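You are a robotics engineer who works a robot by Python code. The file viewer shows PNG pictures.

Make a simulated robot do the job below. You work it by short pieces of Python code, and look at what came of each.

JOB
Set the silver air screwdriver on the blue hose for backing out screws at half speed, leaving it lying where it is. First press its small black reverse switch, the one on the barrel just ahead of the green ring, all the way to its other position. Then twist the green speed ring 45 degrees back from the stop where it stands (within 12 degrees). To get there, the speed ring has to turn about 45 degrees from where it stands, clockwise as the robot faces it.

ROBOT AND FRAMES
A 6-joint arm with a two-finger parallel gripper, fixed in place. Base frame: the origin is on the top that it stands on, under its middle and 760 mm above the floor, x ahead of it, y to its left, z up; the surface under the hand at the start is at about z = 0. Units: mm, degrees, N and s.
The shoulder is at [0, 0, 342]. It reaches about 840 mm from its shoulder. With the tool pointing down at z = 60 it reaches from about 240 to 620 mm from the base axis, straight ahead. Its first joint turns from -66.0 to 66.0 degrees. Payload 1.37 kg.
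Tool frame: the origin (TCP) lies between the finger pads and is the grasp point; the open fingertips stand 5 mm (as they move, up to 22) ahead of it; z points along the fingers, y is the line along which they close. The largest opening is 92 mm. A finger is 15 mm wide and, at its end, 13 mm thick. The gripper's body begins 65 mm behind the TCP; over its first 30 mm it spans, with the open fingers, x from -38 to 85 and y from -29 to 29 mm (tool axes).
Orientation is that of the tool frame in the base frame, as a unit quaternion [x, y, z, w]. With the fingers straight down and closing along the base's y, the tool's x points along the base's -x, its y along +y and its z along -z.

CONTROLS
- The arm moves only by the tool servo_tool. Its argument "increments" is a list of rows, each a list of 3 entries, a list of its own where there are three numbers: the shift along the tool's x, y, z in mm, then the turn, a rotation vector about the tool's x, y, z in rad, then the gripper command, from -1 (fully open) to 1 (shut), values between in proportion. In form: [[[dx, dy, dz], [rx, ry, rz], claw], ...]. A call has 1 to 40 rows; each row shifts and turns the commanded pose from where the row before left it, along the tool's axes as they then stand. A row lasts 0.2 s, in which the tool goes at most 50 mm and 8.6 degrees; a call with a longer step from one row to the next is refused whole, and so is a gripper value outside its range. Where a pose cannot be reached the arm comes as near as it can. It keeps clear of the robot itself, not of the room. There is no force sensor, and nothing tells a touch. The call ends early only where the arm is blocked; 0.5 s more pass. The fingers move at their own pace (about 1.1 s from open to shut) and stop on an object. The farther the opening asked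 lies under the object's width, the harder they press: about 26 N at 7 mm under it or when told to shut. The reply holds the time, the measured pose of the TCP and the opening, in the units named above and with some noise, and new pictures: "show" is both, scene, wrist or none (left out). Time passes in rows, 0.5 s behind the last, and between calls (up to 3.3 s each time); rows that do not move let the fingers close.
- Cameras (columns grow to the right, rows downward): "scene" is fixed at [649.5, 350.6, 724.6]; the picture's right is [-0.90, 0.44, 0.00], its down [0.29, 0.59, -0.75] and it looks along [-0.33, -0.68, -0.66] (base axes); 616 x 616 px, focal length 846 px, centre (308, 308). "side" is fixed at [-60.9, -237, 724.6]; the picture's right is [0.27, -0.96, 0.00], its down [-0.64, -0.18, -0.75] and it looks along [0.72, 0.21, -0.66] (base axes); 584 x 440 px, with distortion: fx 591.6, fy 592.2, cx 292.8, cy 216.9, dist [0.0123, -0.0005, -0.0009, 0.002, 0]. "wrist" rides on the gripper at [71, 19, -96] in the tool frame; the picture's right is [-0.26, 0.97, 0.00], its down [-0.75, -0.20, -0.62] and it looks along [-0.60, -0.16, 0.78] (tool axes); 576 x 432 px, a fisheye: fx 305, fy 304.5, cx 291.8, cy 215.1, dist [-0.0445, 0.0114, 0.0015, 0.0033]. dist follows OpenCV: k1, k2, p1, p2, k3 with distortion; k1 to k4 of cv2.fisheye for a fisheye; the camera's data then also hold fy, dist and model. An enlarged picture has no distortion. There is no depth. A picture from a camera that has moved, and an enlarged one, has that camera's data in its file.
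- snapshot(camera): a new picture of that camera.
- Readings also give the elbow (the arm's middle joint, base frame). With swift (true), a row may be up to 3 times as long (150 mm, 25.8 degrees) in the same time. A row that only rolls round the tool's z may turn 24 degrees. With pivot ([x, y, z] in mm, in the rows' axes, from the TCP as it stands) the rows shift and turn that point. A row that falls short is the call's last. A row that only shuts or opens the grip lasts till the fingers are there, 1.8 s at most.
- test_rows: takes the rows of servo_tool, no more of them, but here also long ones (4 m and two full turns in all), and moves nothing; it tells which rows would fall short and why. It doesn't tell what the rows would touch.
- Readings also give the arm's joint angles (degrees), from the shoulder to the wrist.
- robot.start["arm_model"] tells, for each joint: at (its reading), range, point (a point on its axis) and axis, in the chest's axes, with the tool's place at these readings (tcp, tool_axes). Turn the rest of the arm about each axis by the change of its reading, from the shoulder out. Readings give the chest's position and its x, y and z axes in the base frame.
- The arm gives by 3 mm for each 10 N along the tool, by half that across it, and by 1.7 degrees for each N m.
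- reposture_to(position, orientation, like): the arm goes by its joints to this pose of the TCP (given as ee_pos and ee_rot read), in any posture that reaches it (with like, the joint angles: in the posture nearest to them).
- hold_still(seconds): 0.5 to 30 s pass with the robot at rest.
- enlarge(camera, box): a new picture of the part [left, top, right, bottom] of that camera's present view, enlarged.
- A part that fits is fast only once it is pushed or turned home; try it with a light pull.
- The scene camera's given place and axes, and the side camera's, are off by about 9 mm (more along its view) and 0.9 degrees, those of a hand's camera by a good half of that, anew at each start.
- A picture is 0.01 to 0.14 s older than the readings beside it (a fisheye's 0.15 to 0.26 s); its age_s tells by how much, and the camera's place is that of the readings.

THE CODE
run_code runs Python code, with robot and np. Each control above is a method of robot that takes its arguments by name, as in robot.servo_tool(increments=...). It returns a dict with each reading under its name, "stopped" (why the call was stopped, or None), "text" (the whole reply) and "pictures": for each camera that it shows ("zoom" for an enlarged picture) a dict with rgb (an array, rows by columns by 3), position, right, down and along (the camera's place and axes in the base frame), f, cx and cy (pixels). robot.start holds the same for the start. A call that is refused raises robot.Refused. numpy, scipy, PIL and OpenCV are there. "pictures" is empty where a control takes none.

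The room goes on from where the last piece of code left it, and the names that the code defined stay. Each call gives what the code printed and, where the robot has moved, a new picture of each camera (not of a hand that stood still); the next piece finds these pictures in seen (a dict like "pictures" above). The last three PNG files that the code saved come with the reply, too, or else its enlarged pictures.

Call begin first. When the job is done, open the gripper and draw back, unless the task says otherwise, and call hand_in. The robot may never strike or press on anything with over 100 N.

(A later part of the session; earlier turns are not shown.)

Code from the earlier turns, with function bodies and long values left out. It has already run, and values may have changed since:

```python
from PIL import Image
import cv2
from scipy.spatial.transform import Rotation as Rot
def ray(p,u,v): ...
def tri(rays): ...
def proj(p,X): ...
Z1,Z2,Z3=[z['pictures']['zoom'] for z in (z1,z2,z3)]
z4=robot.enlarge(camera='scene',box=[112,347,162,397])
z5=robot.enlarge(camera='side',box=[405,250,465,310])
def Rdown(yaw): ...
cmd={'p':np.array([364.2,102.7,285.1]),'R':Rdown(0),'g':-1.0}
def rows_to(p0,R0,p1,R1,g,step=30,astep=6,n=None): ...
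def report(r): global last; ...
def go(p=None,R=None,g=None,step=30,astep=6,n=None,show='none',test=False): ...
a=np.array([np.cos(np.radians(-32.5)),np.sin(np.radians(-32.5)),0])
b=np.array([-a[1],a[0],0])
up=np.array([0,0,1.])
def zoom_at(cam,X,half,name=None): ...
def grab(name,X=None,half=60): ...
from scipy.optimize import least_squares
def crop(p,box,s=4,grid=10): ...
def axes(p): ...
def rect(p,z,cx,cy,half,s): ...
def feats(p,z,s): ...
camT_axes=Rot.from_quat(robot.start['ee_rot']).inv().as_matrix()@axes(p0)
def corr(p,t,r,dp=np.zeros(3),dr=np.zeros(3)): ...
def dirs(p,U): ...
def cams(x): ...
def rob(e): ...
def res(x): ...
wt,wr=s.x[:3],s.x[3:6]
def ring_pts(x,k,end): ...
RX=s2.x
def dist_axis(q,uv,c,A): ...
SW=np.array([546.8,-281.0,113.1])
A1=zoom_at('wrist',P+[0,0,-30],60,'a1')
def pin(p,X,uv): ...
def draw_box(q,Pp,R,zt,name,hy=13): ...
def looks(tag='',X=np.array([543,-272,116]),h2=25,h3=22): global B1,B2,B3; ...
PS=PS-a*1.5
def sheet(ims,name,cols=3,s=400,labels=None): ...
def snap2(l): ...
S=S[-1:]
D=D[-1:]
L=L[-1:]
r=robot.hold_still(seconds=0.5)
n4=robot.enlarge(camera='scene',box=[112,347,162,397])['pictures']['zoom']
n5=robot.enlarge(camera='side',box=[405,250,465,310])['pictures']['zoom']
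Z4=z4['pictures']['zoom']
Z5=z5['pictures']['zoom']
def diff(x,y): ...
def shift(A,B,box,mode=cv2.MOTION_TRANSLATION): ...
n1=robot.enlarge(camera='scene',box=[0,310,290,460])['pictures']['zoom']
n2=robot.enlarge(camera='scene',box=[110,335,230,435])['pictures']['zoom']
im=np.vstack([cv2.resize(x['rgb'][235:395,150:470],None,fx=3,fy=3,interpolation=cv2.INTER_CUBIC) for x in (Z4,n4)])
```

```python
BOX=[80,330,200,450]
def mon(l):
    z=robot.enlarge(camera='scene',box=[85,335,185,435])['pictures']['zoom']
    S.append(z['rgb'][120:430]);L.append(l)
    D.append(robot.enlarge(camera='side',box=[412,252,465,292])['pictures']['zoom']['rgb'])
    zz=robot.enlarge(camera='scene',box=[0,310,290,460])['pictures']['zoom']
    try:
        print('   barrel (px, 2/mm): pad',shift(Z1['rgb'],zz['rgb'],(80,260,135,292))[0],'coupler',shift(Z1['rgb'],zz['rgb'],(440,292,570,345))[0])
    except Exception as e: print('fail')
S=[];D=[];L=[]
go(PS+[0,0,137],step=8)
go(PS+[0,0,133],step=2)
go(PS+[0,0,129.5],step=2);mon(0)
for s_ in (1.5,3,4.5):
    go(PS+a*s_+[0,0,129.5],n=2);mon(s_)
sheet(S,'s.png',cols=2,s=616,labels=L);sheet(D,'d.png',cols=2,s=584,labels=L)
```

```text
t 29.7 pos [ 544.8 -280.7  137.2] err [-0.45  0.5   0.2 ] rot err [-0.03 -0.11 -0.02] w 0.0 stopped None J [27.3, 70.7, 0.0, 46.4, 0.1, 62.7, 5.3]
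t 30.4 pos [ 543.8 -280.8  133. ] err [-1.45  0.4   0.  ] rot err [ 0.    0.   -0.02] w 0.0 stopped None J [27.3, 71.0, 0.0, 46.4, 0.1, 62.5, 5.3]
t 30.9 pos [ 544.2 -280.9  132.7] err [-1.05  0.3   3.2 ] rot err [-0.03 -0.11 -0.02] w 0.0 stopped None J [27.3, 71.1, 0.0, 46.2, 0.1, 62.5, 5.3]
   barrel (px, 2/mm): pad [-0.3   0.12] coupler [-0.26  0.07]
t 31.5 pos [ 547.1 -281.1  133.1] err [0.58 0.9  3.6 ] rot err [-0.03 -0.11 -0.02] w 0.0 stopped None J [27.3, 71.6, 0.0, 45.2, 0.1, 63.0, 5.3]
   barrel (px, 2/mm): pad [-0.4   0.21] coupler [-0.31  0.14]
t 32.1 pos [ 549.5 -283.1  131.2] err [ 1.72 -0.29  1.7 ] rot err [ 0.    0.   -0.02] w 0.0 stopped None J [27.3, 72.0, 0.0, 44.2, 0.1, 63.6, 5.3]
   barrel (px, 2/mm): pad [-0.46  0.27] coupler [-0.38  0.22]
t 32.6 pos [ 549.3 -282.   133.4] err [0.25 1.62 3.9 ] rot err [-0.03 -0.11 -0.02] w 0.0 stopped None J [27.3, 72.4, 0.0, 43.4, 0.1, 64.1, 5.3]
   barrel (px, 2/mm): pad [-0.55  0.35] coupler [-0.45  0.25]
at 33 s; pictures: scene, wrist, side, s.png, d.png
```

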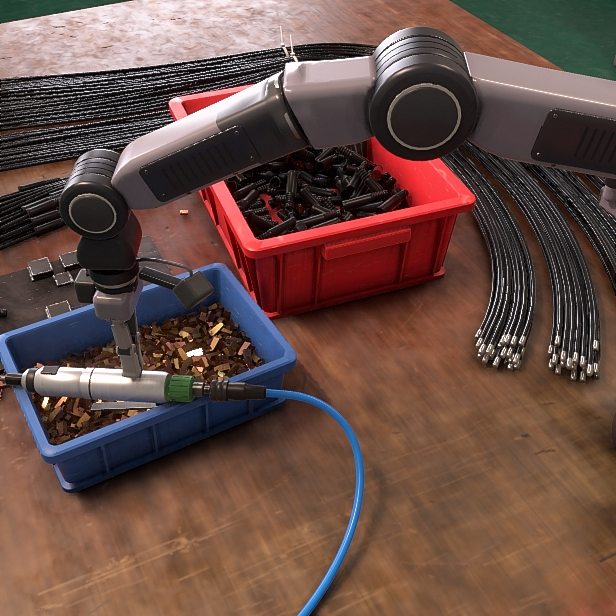

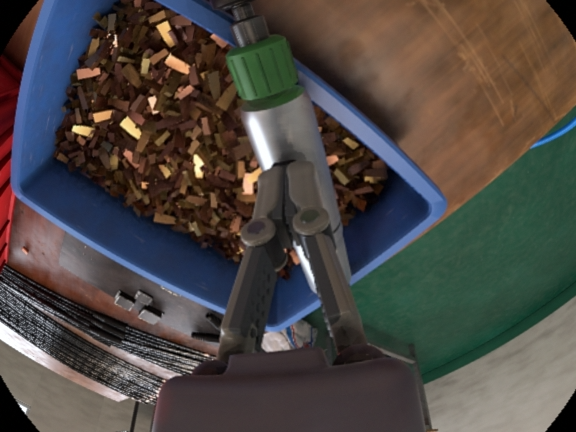

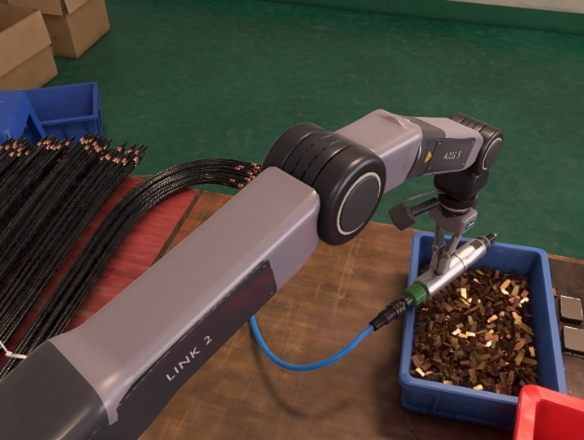

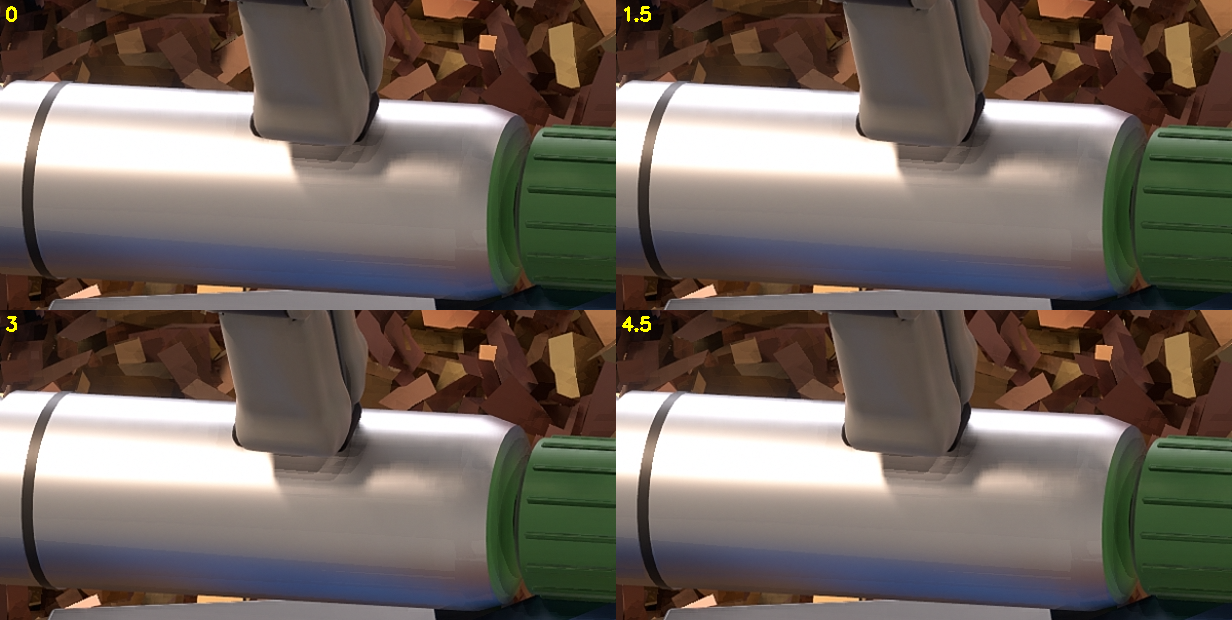

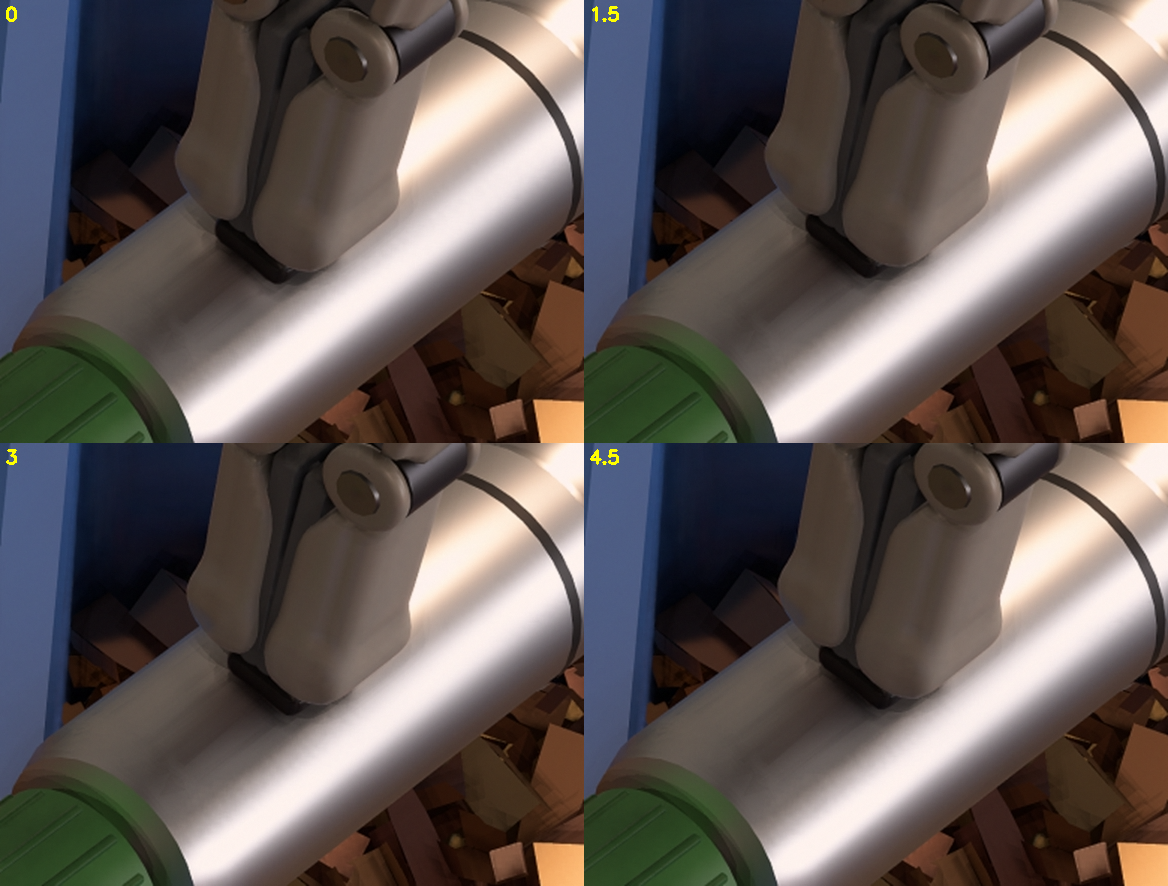

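```python
S0=S[0]
def rear_edge(im):
    g=im.astype(float).mean(2)
    row=g[104:110].mean(0)
    i=430
    while row[i]>70: i-=1
    return round(i+(70-row[i])/(row[i+1]-row[i]),1)
print([rear_edge(x) for x in S])
S=S[-1:];D=D[-1:];L=L[-1:]
for s_ in (6,7.5):
    go(PS+a*s_+[0,0,129.5],n=2);mon(s_);print(rear_edge(S[-1]))
sheet(S,'s.png',cols=2,s=616,labels=L);sheet(D,'d.png',cols=2,s=584,labels=L)
```

```text
[np.float64(377.1), np.float64(366.8), np.float64(359.4), np.float64(352.7)]
t 33.4 pos [ 550.9 -285.8  132.7] err [ 0.59 -1.38  3.2 ] rot err [ 0.    0.   -0.02] w 0.0 stopped None J [27.4, 73.0, 0.0, 42.1, 0.1, 64.8, 5.2]
   barrel (px, 2/mm): pad [-0.32 -0.3 ] coupler [-0.42 -0.18]
339.2
t 34.0 pos [ 552.1 -284.9  132.4] err [0.52 0.33 2.9 ] rot err [ 0.    0.   -0.02] w 0.0 stopped None J [27.4, 73.4, 0.0, 41.1, 0.1, 65.5, 5.2]
   barrel (px, 2/mm): pad [-0.45 -0.12] coupler [-0.47 -0.07]
335.2
at 34 s; pictures: scene, wrist, side, s.png, d.png
```

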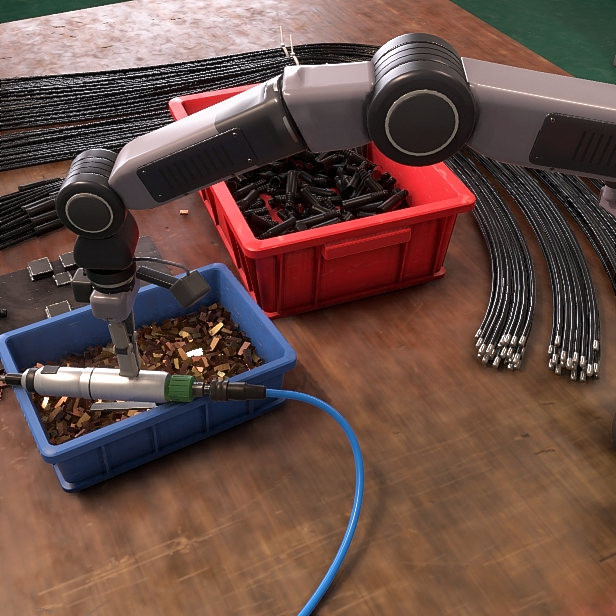

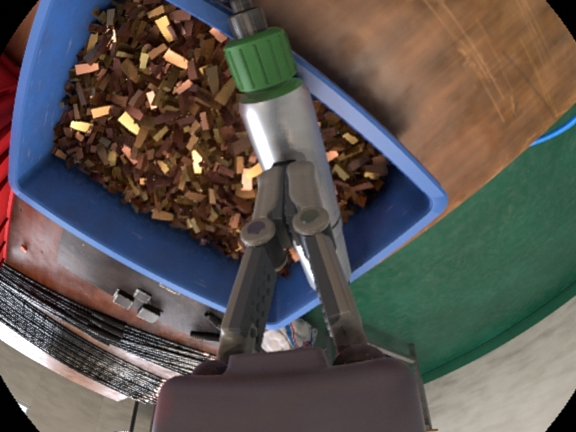

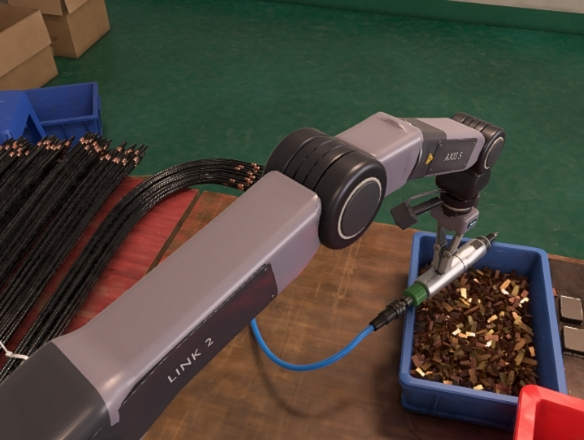

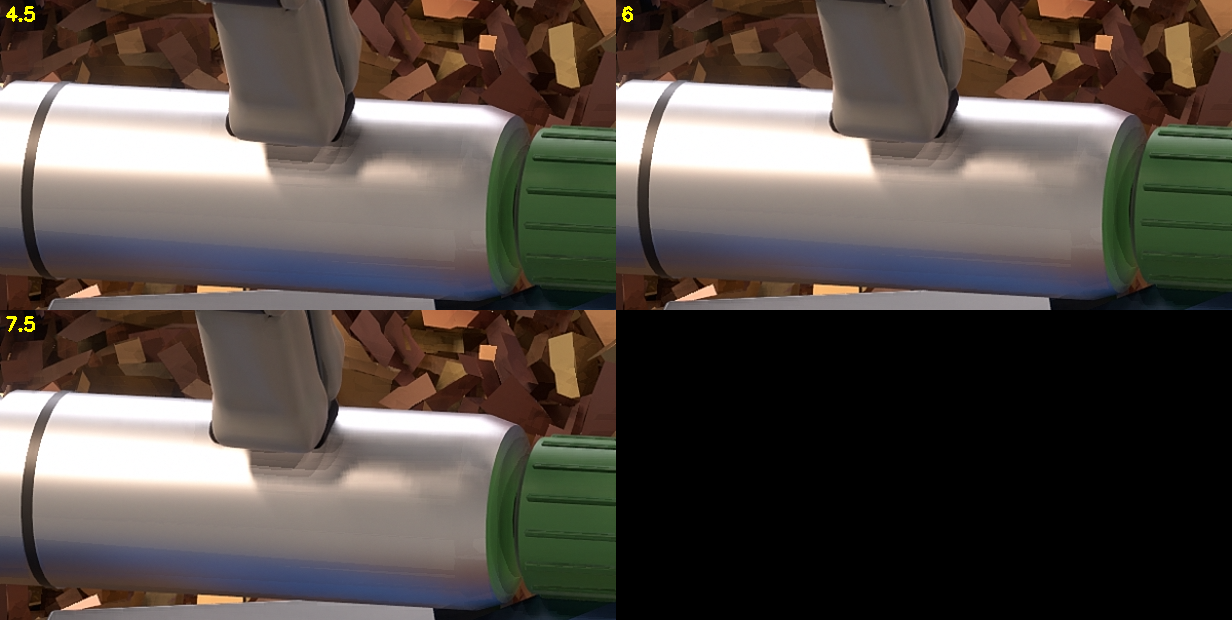

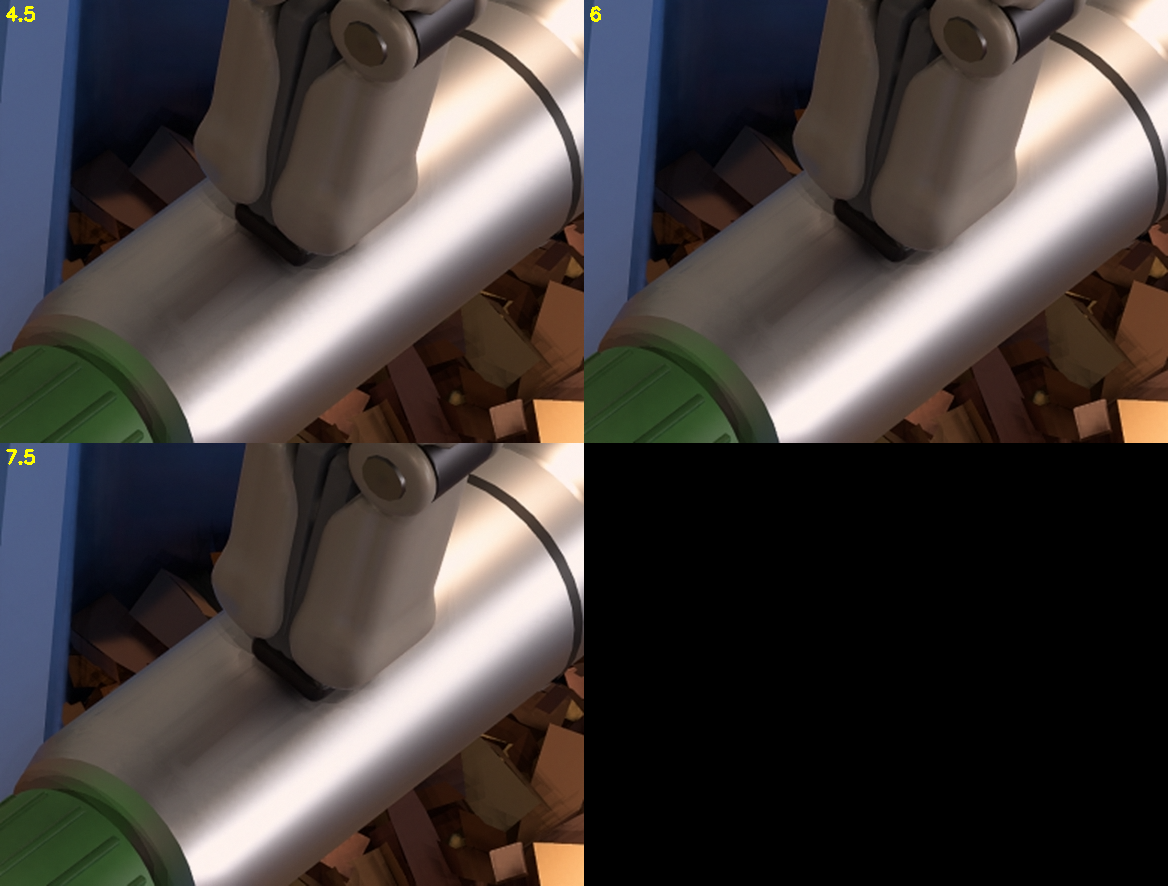

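```python
S=S[-1:];D=D[-1:];L=L[-1:]
for s_ in (9,10.5):
    go(PS+a*s_+[0,0,129.5],n=2);mon(s_);print(rear_edge(S[-1]))
sheet(S,'s.png',cols=2,s=616,labels=L);sheet(D,'d.png',cols=2,s=584,labels=L)
```

```text
t 34.6 pos [ 553.6 -286.2  131.6] err [ 0.76 -0.17  2.1 ] rot err [ 0.    0.   -0.02] w 0.0 stopped None J [27.4, 73.7, 0.0, 40.4, 0.1, 65.9, 5.2]
   barrel (px, 2/mm): pad [-0.69  0.14] coupler [-0.62  0.16]
332.2
t 35.2 pos [ 554.3 -287.4  132.1] err [ 0.19 -0.56  2.6 ] rot err [ 0.    0.   -0.02] w 0.0 stopped None J [27.4, 74.3, 0.0, 38.9, 0.1, 66.8, 5.1]
   barrel (px, 2/mm): pad [-0.98  0.36] coupler [-0.79  0.3 ]
331.3
at 35 s; pictures: scene, wrist, side, s.png, d.png
```

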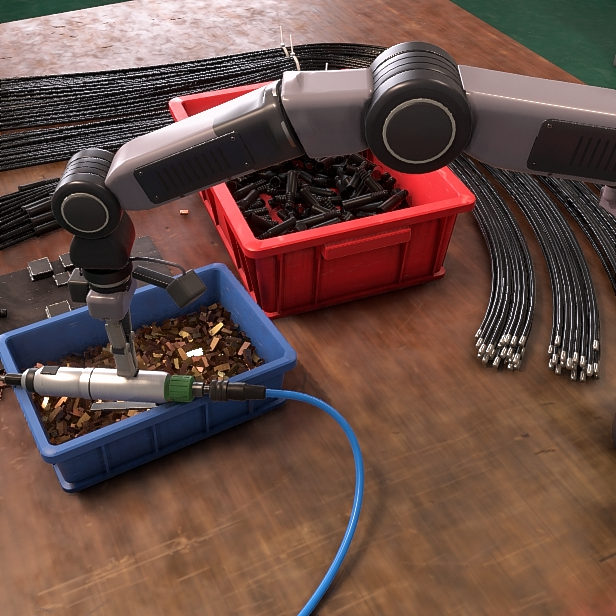

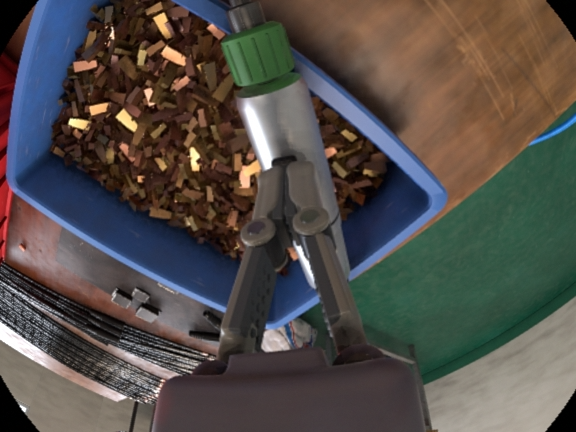

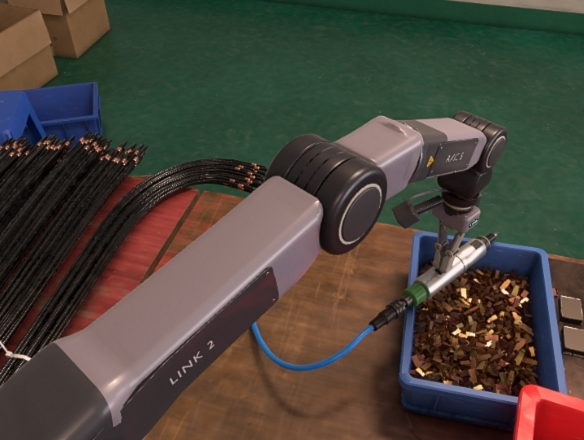

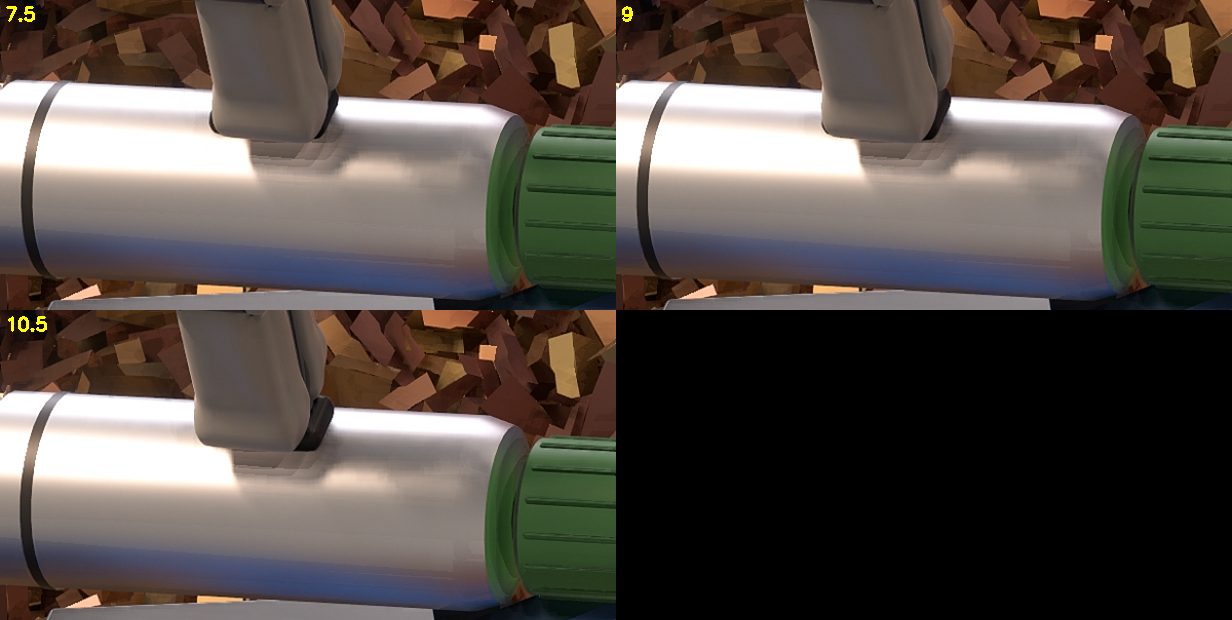

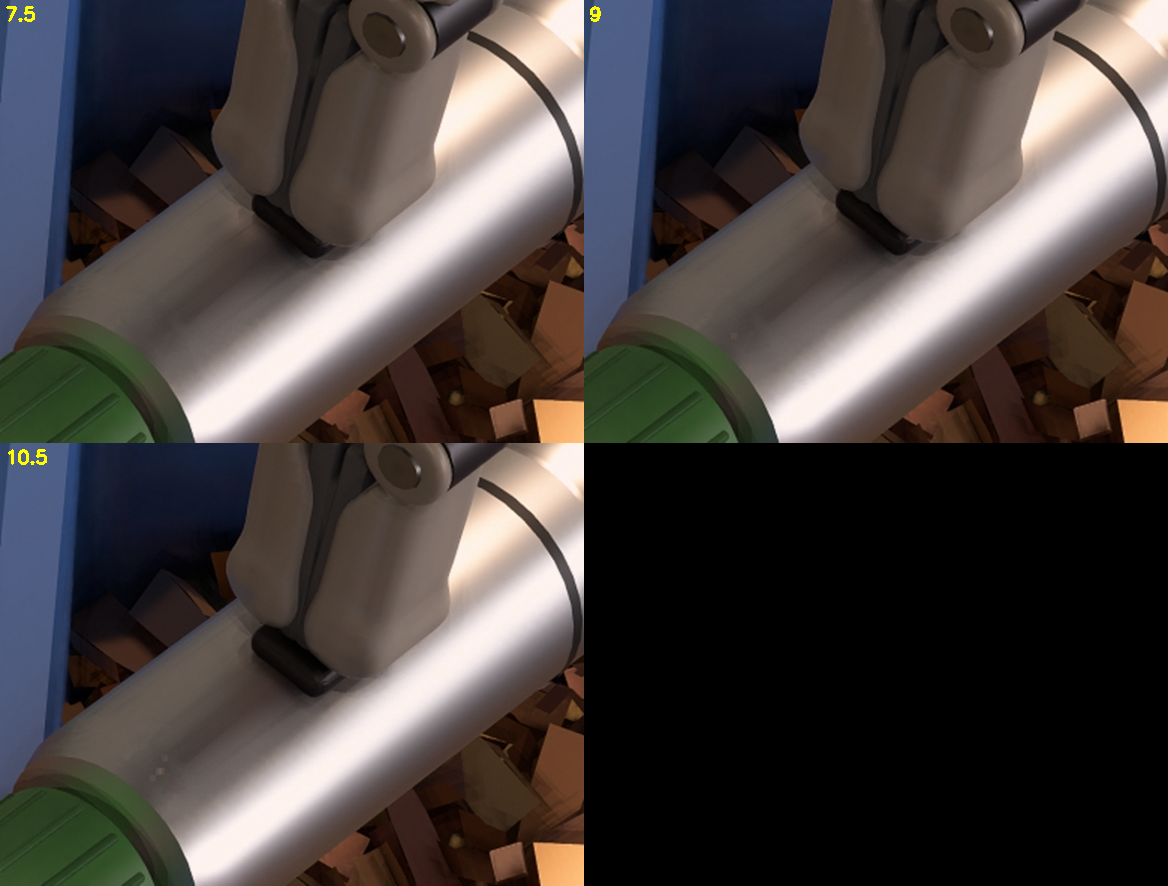

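```python
S=S[-1:];D=D[-1:];L=L[-1:]
go(PS+a*11.8+[0,0,128.3],n=2);mon(11.8);print(rear_edge(S[-1]))
rows=rows_to(cmd['p'],cmd['R'],PS+a*14+[0,0,136],cmd['R'],1,n=3)+rows_to(PS+a*14+[0,0,136],cmd['R'],PS+a*12+[0,0,178],cmd['R'],1,n=4)
r=robot.servo_tool(increments=rows,show='none');cmd['p']=PS+a*12+[0,0,178];report(r)
mon('up');print(rear_edge(S[-1]))
sheet(S,'s.png',cols=2,s=616,labels=L)
m2=robot.enlarge(camera='scene',box=[110,335,230,435])['pictures']['zoom']
m5=robot.enlarge(camera='side',box=[405,250,465,310])['pictures']['zoom']
sheet([Z2['rgb'],m2['rgb']],'d.png',cols=2,s=616)
sheet([Z5['rgb'],m5['rgb']],'e.png',cols=2,s=584)
```

```text
t 35.9 pos [ 554.8 -287.4  132.6] err [-0.4   0.14  4.3 ] rot err [ 0.    0.   -0.02] w 0.0 stopped None J [27.4, 74.7, 0.0, 38.0, 0.2, 67.3, 5.1]
   barrel (px, 2/mm): pad [-1.43  0.73] coupler [-1.11  0.57]
330.4
t 37.7 pos [ 556.2 -286.7  179.8] err [0.83 0.95 1.8 ] rot err [-0.03 -0.11 -0.02] w 0.0 stopped None J [27.3, 70.7, 0.0, 37.6, 0.1, 71.6, 5.3]
   barrel (px, 2/mm): pad [-1.2   0.01] coupler [-1.18  0.1 ]
330.4
at 38 s; pictures: scene, wrist, side, s.png, d.png, e.png
```

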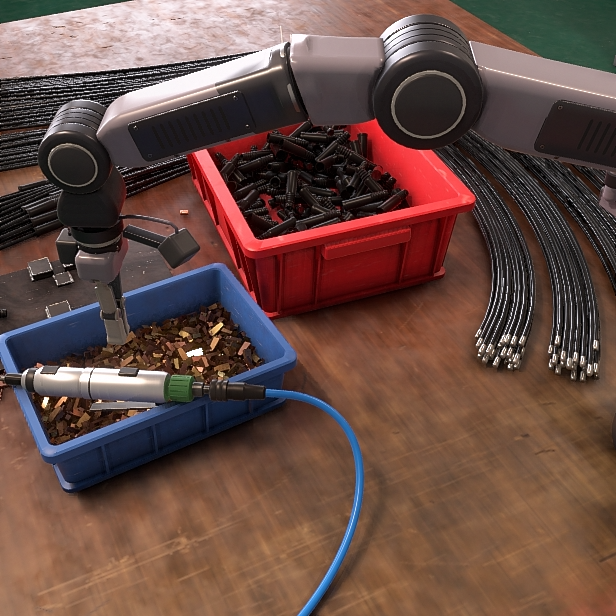

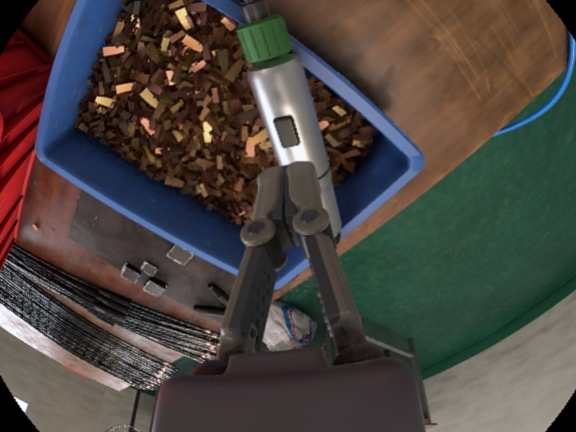

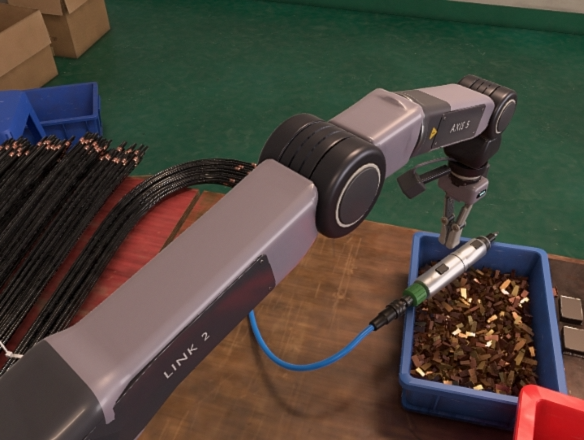

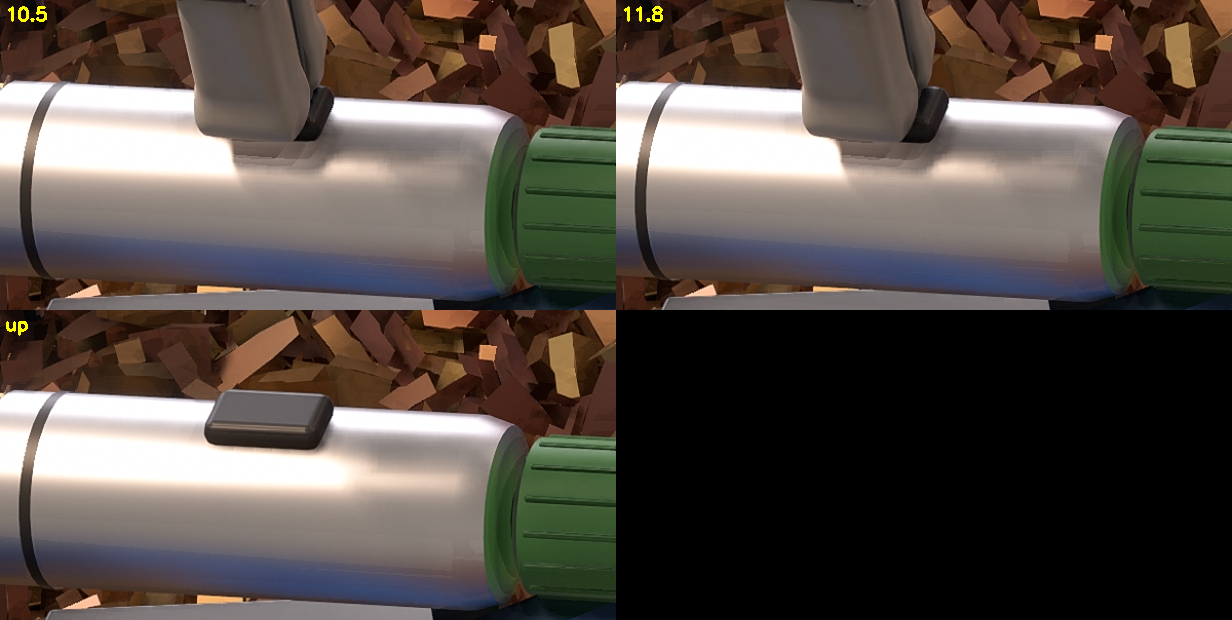

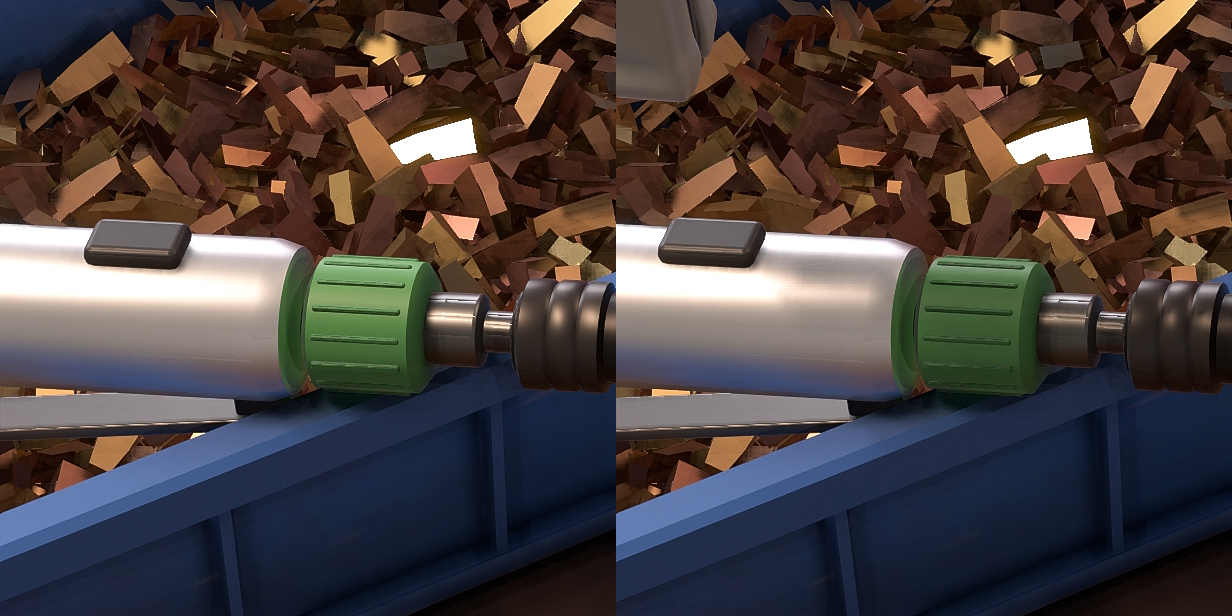

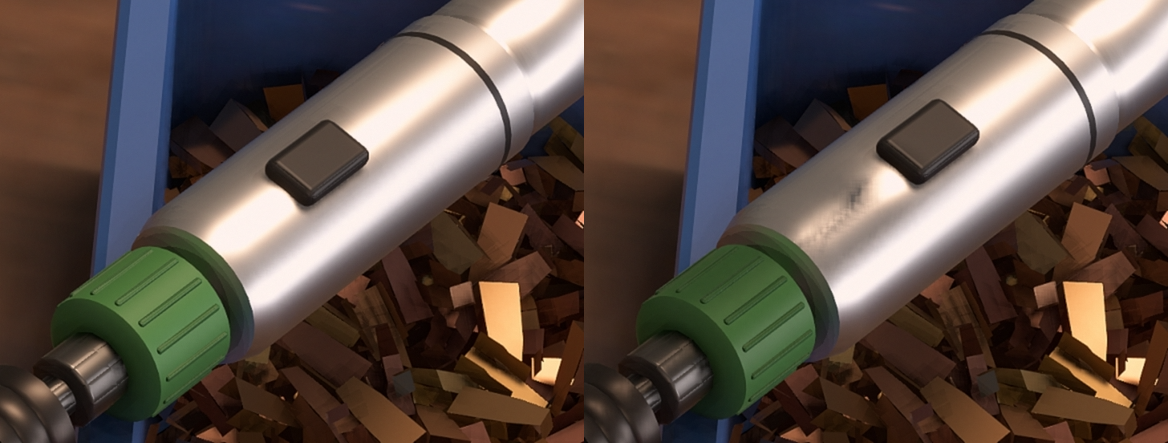

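```python
RC=np.array([508.9,-255.2,94.8])+a*0.5
pit=np.radians(2.0)
AX=a*np.cos(pit)-up*np.sin(pit)
R0=Rot.from_rotvec(b*pit)*Rdown(-32.5)
print(R0.apply([-1,0,0]),AX)
DEP=13.6
def pose(th,back=0,RCc=None):
    R=Rot.from_rotvec(AX*np.radians(th))*R0
    return (RC if RCc is None else RCc)-R.apply([0,0,DEP+back]),R
gw=lambda w:1-w/46.1
for th in (-12,35,42):
    for bk in (0,45):
        p,R=pose(th,bk);go(p,R,test=True)
print('red corner',tri([ray(robot.start['pictures']['scene'],247,250),ray(robot.start['pictures']['side'],522,385)]))
p,R=pose(0,70);go(p,R,g=gw(46))
TV=[]
for th in (35,-12):
    p,R=pose(th,45);go(p,R,astep=6,step=20)
    r=robot.hold_still(seconds=0.5);report(r)
    TV.append((zoom_at('wrist',RC,55,'t%d'%len(TV)),r))
    if th==35: Image.fromarray(robot.snapshot(camera='scene')['pictures']['scene']['rgb']).save('sc.png')
```

```text
[ 0.84 -0.54 -0.03] [ 0.84 -0.54 -0.03]
every row is in reach
every row is in reach
every row is in reach
every row is in reach
every row is in reach
every row is in reach
red corner (array([ 372.3 , -380.35,  135.26]), [3.28, 3.28])
t 38.6 pos [ 510.6 -257.1  178.2] err [-1.18 -0.06 -0.15] rot err [-0.17  0.2  -0.16] w 46.1 stopped None J [26.6, 59.6, 0.0, 62.5, 0.0, 59.9, 6.0]
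t 40.1 pos [ 493.3 -283.9  141.6] err [ 0.62  0.82 -1.17] rot err [-0.03 -0.38  0.11] w 45.4 stopped None J [41.1, 66.9, 0.0, 62.0, 38.6, 64.7, -29.5]
t 40.6 pos [ 493.2 -283.9  141.6] err [ 0.52  0.82 -1.17] rot err [-0.24 -0.21  0.16] w 45.4 stopped None J [41.0, 66.8, 0.0, 62.1, 38.5, 64.7, -29.4]
t 42.6 pos [ 516.1 -247.6  152.4] err [-1.46 -1.33  0.32] rot err [ 0.05 -0.02 -0.17] w 45.4 stopped None J [21.7, 63.7, 0.0, 60.2, -13.1, 61.0, 17.5]
t 43.1 pos [ 516.  -247.6  152.2] err [-1.56 -1.33  0.12] rot err [ 0.13 -0.15 -0.06] w 45.4 stopped None J [21.7, 63.7, 0.0, 60.2, -13.0, 61.0, 17.4]
at 43 s; pictures: scene, wrist, side, t0.png, sc.png, t1.png
```

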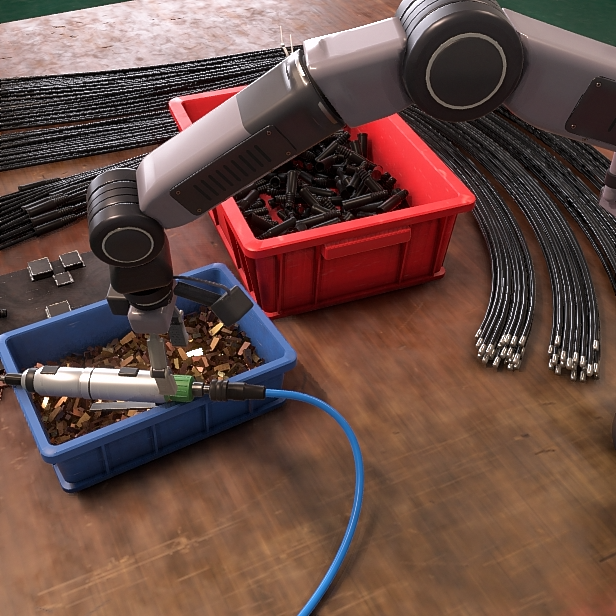

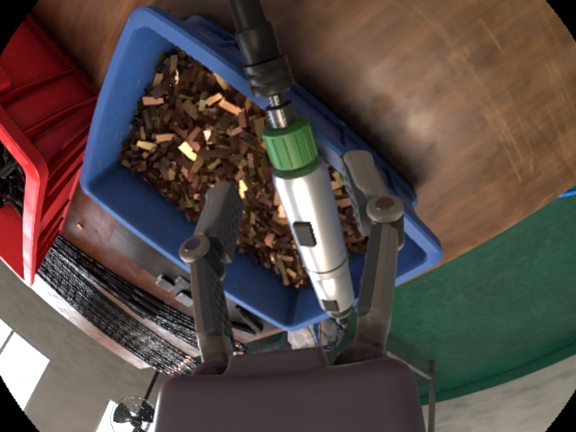

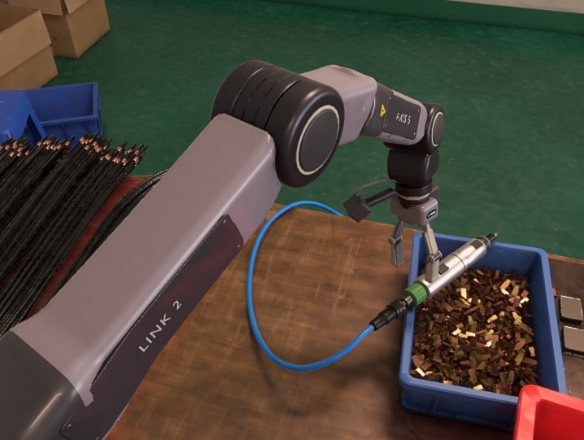

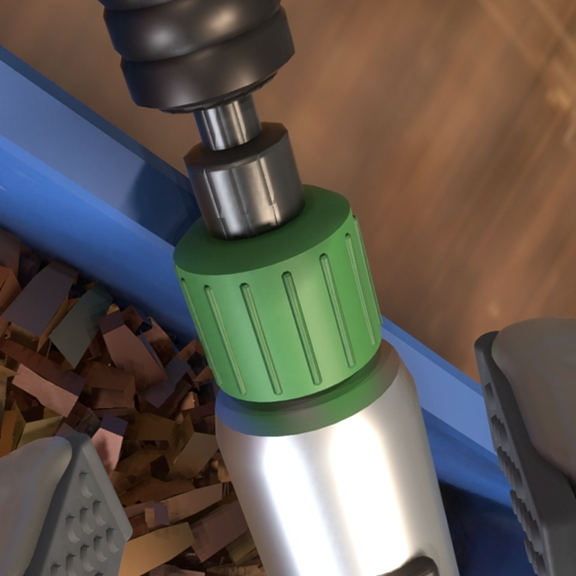

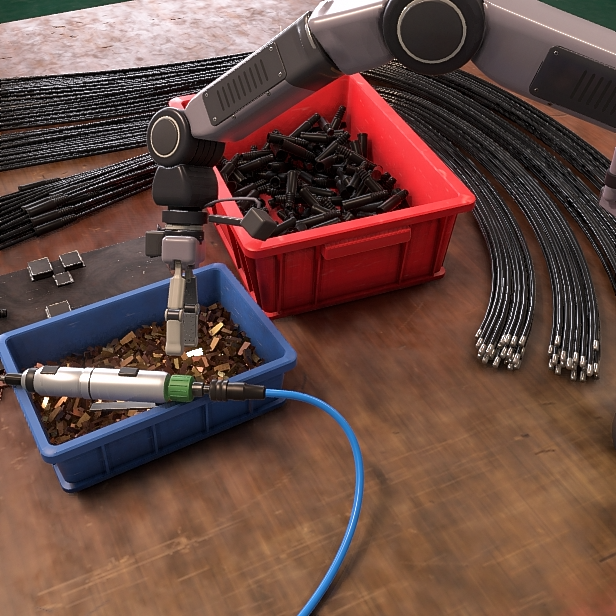

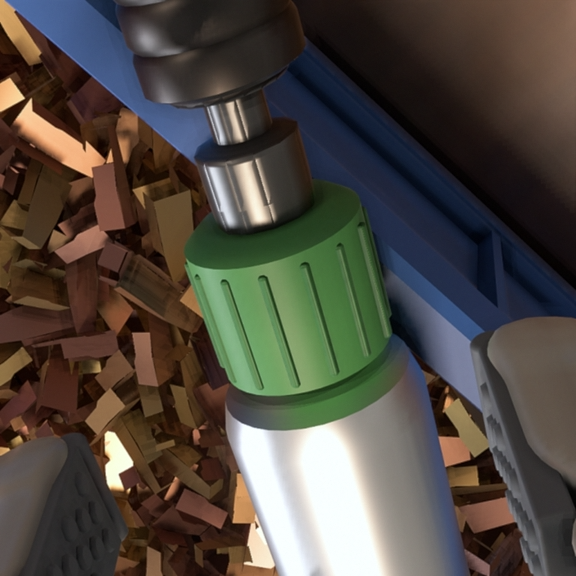

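```python
rb0=[((208,287),(243,392)),((245,285),(278,393)),((286,273),(318,383)),((323,255),(352,365)),((348,235),(374,343))]
rb1=[((224,281),(260,388)),((262,277),(297,386)),((305,265),(336,374)),((340,245),(367,355)),((361,222),(386,333))]
def f(x):
    t=wt+np.array([0,0,x[9]])
    q0=corr(TV[0][0],t,wr,x[10:13]);q1=corr(TV[1][0],t,wr,x[13:16])
    o=[proj(q0,ring_pts(x,k-3,e))[0]-rb0[k][e] for k in range(5) for e in (0,1)]+[proj(q1,ring_pts(x,k-1,e))[0]-rb1[k][e] for k in range(5) for e in (0,1)]
    o+=[x[10:16]/0.5,[x[9]/4]]
    return np.concatenate(o)
s3=least_squares(f,np.r_[RX,0,np.zeros(6)])
x=s3.x;print(np.sqrt(np.mean(s3.fun**2)),x[:3],np.degrees(x[[3,4,7,8]]),x[5:7],x[9:])
print(np.sqrt(np.diag(np.linalg.inv(s3.jac.T@s3.jac))))
print('delta a,b,z',(x[:3]-RC)@a,(x[:3]-RC)@b,(x[:3]-RC)[2])
for (q,r),pts in zip(TV,[[(189,320),(369,265)],[(201,315),(378,258)]]):
    qq=corr(q,wt+[0,0,x[9]],wr);print([round(dist_axis(qq,uv,x[:3],AX),2) for uv in pts],[round(dist_axis(qq,uv,RC,AX),2) for uv in pts])
```

```text
0.5444767549441569 [ 510.71 -256.03   92.78] [-32.58  -2.75   5.89  25.67] [13.51  8.86] [ 0.56 -0.11  0.07  0.09  0.11 -0.07 -0.09]
[1.26 1.35 0.95 0.   0.01 0.37 0.22 0.01 0.01 3.7  0.42 0.47 0.44 0.42
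 0.47 0.44]
delta a,b,z 1.4713536175573192 0.2676943069670961 -2.0232279211462014
[np.float64(-14.22), np.float64(14.1)] [np.float64(-14.71), np.float64(13.27)]
[np.float64(-13.98), np.float64(13.92)] [np.float64(-12.93), np.float64(14.65)]
at 43 s; pictures: none, as the robot has not moved
```

```python
RX2=s3.x[:9].copy()
RC=np.array([510.1,-255.7,93.0]);DEP=15.7
p,R=pose(-12,18);go(p,R,step=8,g=gw(42))
p,R=pose(-12,0);go(p,R,step=4)
r=robot.hold_still(seconds=0.5);report(r)
print('tool-frame err',cmd['R'].inv().apply(np.array(r['ee_pos'])-cmd['p']))
def looks2():
    global B1,B2,B3
    B1=robot.enlarge(camera='wrist',box=[205,105,385,285])['pictures']['zoom']
    B2=robot.enlarge(camera='scene',box=[110,335,230,435])['pictures']['zoom']
    B3=robot.enlarge(camera='side',box=[385,255,465,315])['pictures']['zoom']
looks2()
```

```text
t 44.3 pos [ 515.6 -250.7  124.9] err [ 0.77 -0.29 -1.04] rot err [ 0.16 -0.04 -0.07] w 41.7 stopped None J [22.1, 66.4, 0.0, 60.0, -13.4, 58.5, 17.7]
t 45.8 pos [ 511.4 -254.8  107.3] err [-0.91 -1.57 -1.05] rot err [ 0.05 -0.01 -0.06] w 41.7 stopped None J [22.5, 68.1, 0.0, 60.0, -13.7, 56.8, 17.8]
t 46.3 pos [ 511.5 -254.6  107.3] err [-0.81 -1.37 -1.05] rot err [ 0.05 -0.01 -0.06] w 41.7 stopped None J [22.5, 68.1, 0.0, 60.0, -13.7, 56.8, 17.8]
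tool-frame err [-0.09 -1.33  1.35]
at 46 s; pictures: scene, wrist, side, 161_zoom.png, 162_zoom.png, 163_zoom.png
```

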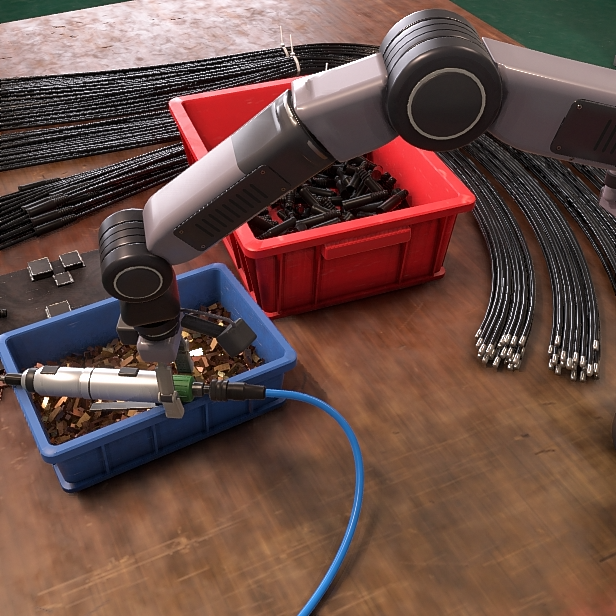

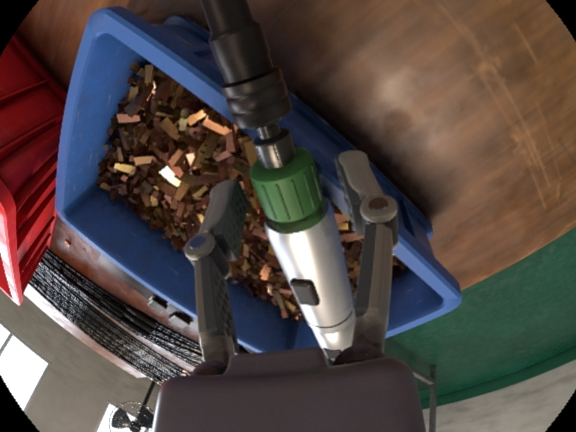

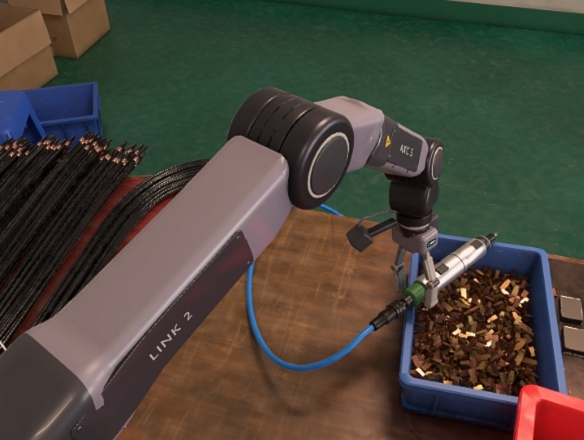

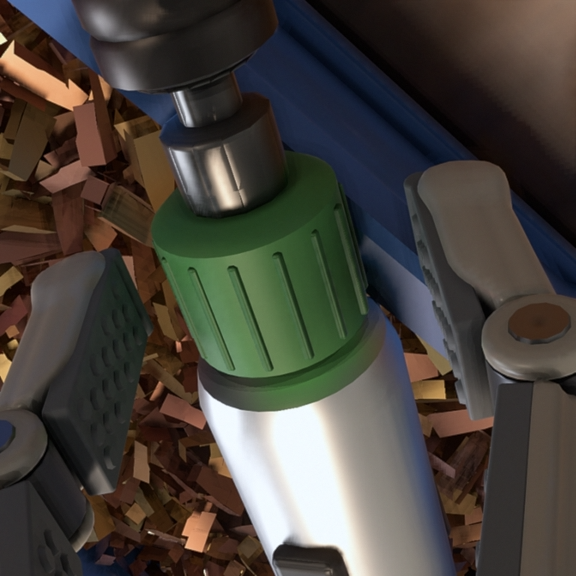

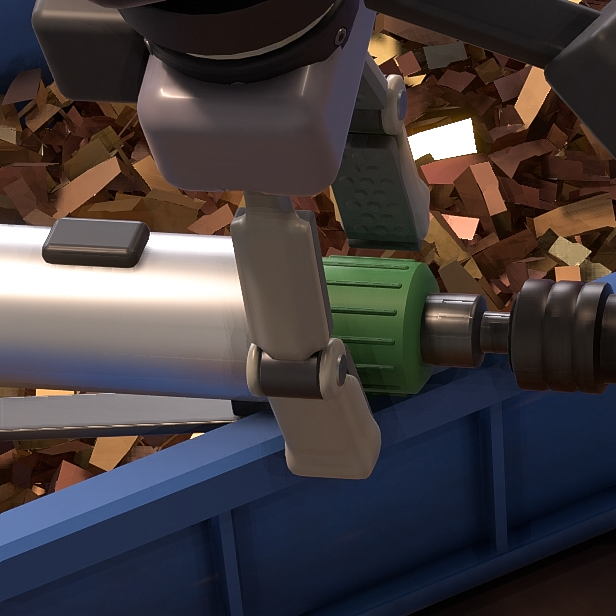

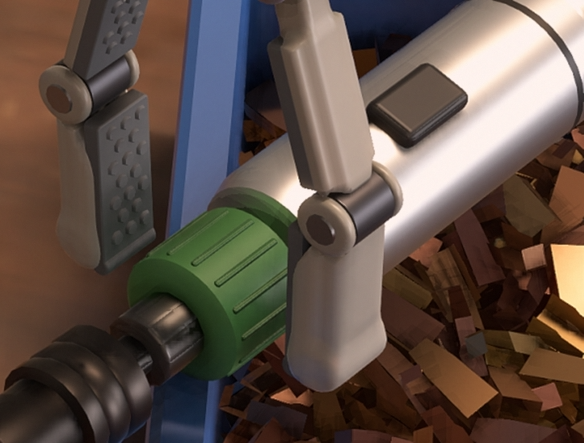

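```python
def toolcam(p):
    q=dict(p);A=camT_axes@Rot.from_rotvec(wr).as_matrix()
    q['position']=np.array([71,19,-96.])+wt;q['right'],q['down'],q['along']=A.T
    return q
tq=toolcam(B1)
def ringfit(tq,rb,k0,x0=None):
    def pts(x,k,e):
        th=x[3]+np.radians(360/14)*k
        return x[:3]+np.array([-8.86*(1 if e else -1),13.6*np.sin(th),-13.6*np.cos(th)])
    f=lambda x:np.concatenate([proj(tq,pts(x,k+k0,e))[0]-rb[k][e] for k in range(len(rb)) for e in (0,1)])
    s=least_squares(f,[0,0,15,0]);return s.x[:3],np.degrees(s.x[3]),np.sqrt(np.mean(s.fun**2))
print(ringfit(tq,[((191,269),(232,369)),((232,267),(270,369)),((277,254),(310,357)),((314,232),(342,336)),((339,205),(363,311))],-1))
print([dist_axis(tq,uv,np.array([0,0,DEP]),np.array([-1.,0,0])) for uv in [(172,303),(357,235)]])
for uv in [(103,252),(404,182)]:
    o,d_=ray(tq,*uv);print(o+d_*(7.5-o[0])/d_[0])
```

```text
(array([-0.43, -1.51, 14.7 ]), np.float64(-6.605290842724246), np.float64(0.9995729050648778))
[np.float64(-16.2863345794096), np.float64(12.661801574406935)]
[  7.5  -23.47  14.94]
[ 7.5  20.72 13.99]
at 46 s; pictures: none, as the robot has not moved
```

```python
def onx(q,uv,x):
    o,d_=ray(toolcam(q),*uv);return o+d_*(x-o[0])/d_[0]
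print('closed pins',onx(A1,(348,452),9.5),onx(A1,(166,491),9.5),'tip',onx(A1,(264,281),7.5))
print('now pin',onx(B1,(539,322),9.5),'pad corners',onx(B1,(120,254),7.5),onx(B1,(404,182),7.5))
print('t1 ring',ringfit(toolcam(TV[1][0]),rb1,-1),'t0',ringfit(toolcam(TV[0][0]),rb0,-2))
go(g=gw(33),n=2)
r=robot.hold_still(seconds=0.5);report(r)
looks2()
```

```text
closed pins [  9.5    8.93 -22.87] [  9.5   -8.84 -22.88] tip [ 7.5  -0.24 16.4 ]
now pin [  9.5   30.36 -24.  ] pad corners [  7.5  -20.59  13.18] [ 7.5  20.72 13.99]
t1 ring (array([-2.05, -0.58, 59.86]), np.float64(-5.74604385931876), np.float64(0.7613370310505179)) t0 (array([-2.62, -2.8 , 60.44]), np.float64(14.261665293618968), np.float64(0.665781571809334))
t 47.0 pos [ 511.5 -254.6  107.3] err [-0.81 -1.37 -1.05] rot err [ 0.05 -0.01 -0.06] w 32.9 stopped None J [22.5, 68.1, 0.0, 60.0, -13.7, 56.8, 17.8]
t 47.5 pos [ 511.5 -254.6  107.3] err [-0.81 -1.37 -1.05] rot err [ 0.05 -0.01 -0.06] w 32.9 stopped None J [22.5, 68.1, 0.0, 60.0, -13.7, 56.8, 17.8]
at 48 s; pictures: scene, wrist, side, 167_zoom.png, 168_zoom.png, 169_zoom.png
```

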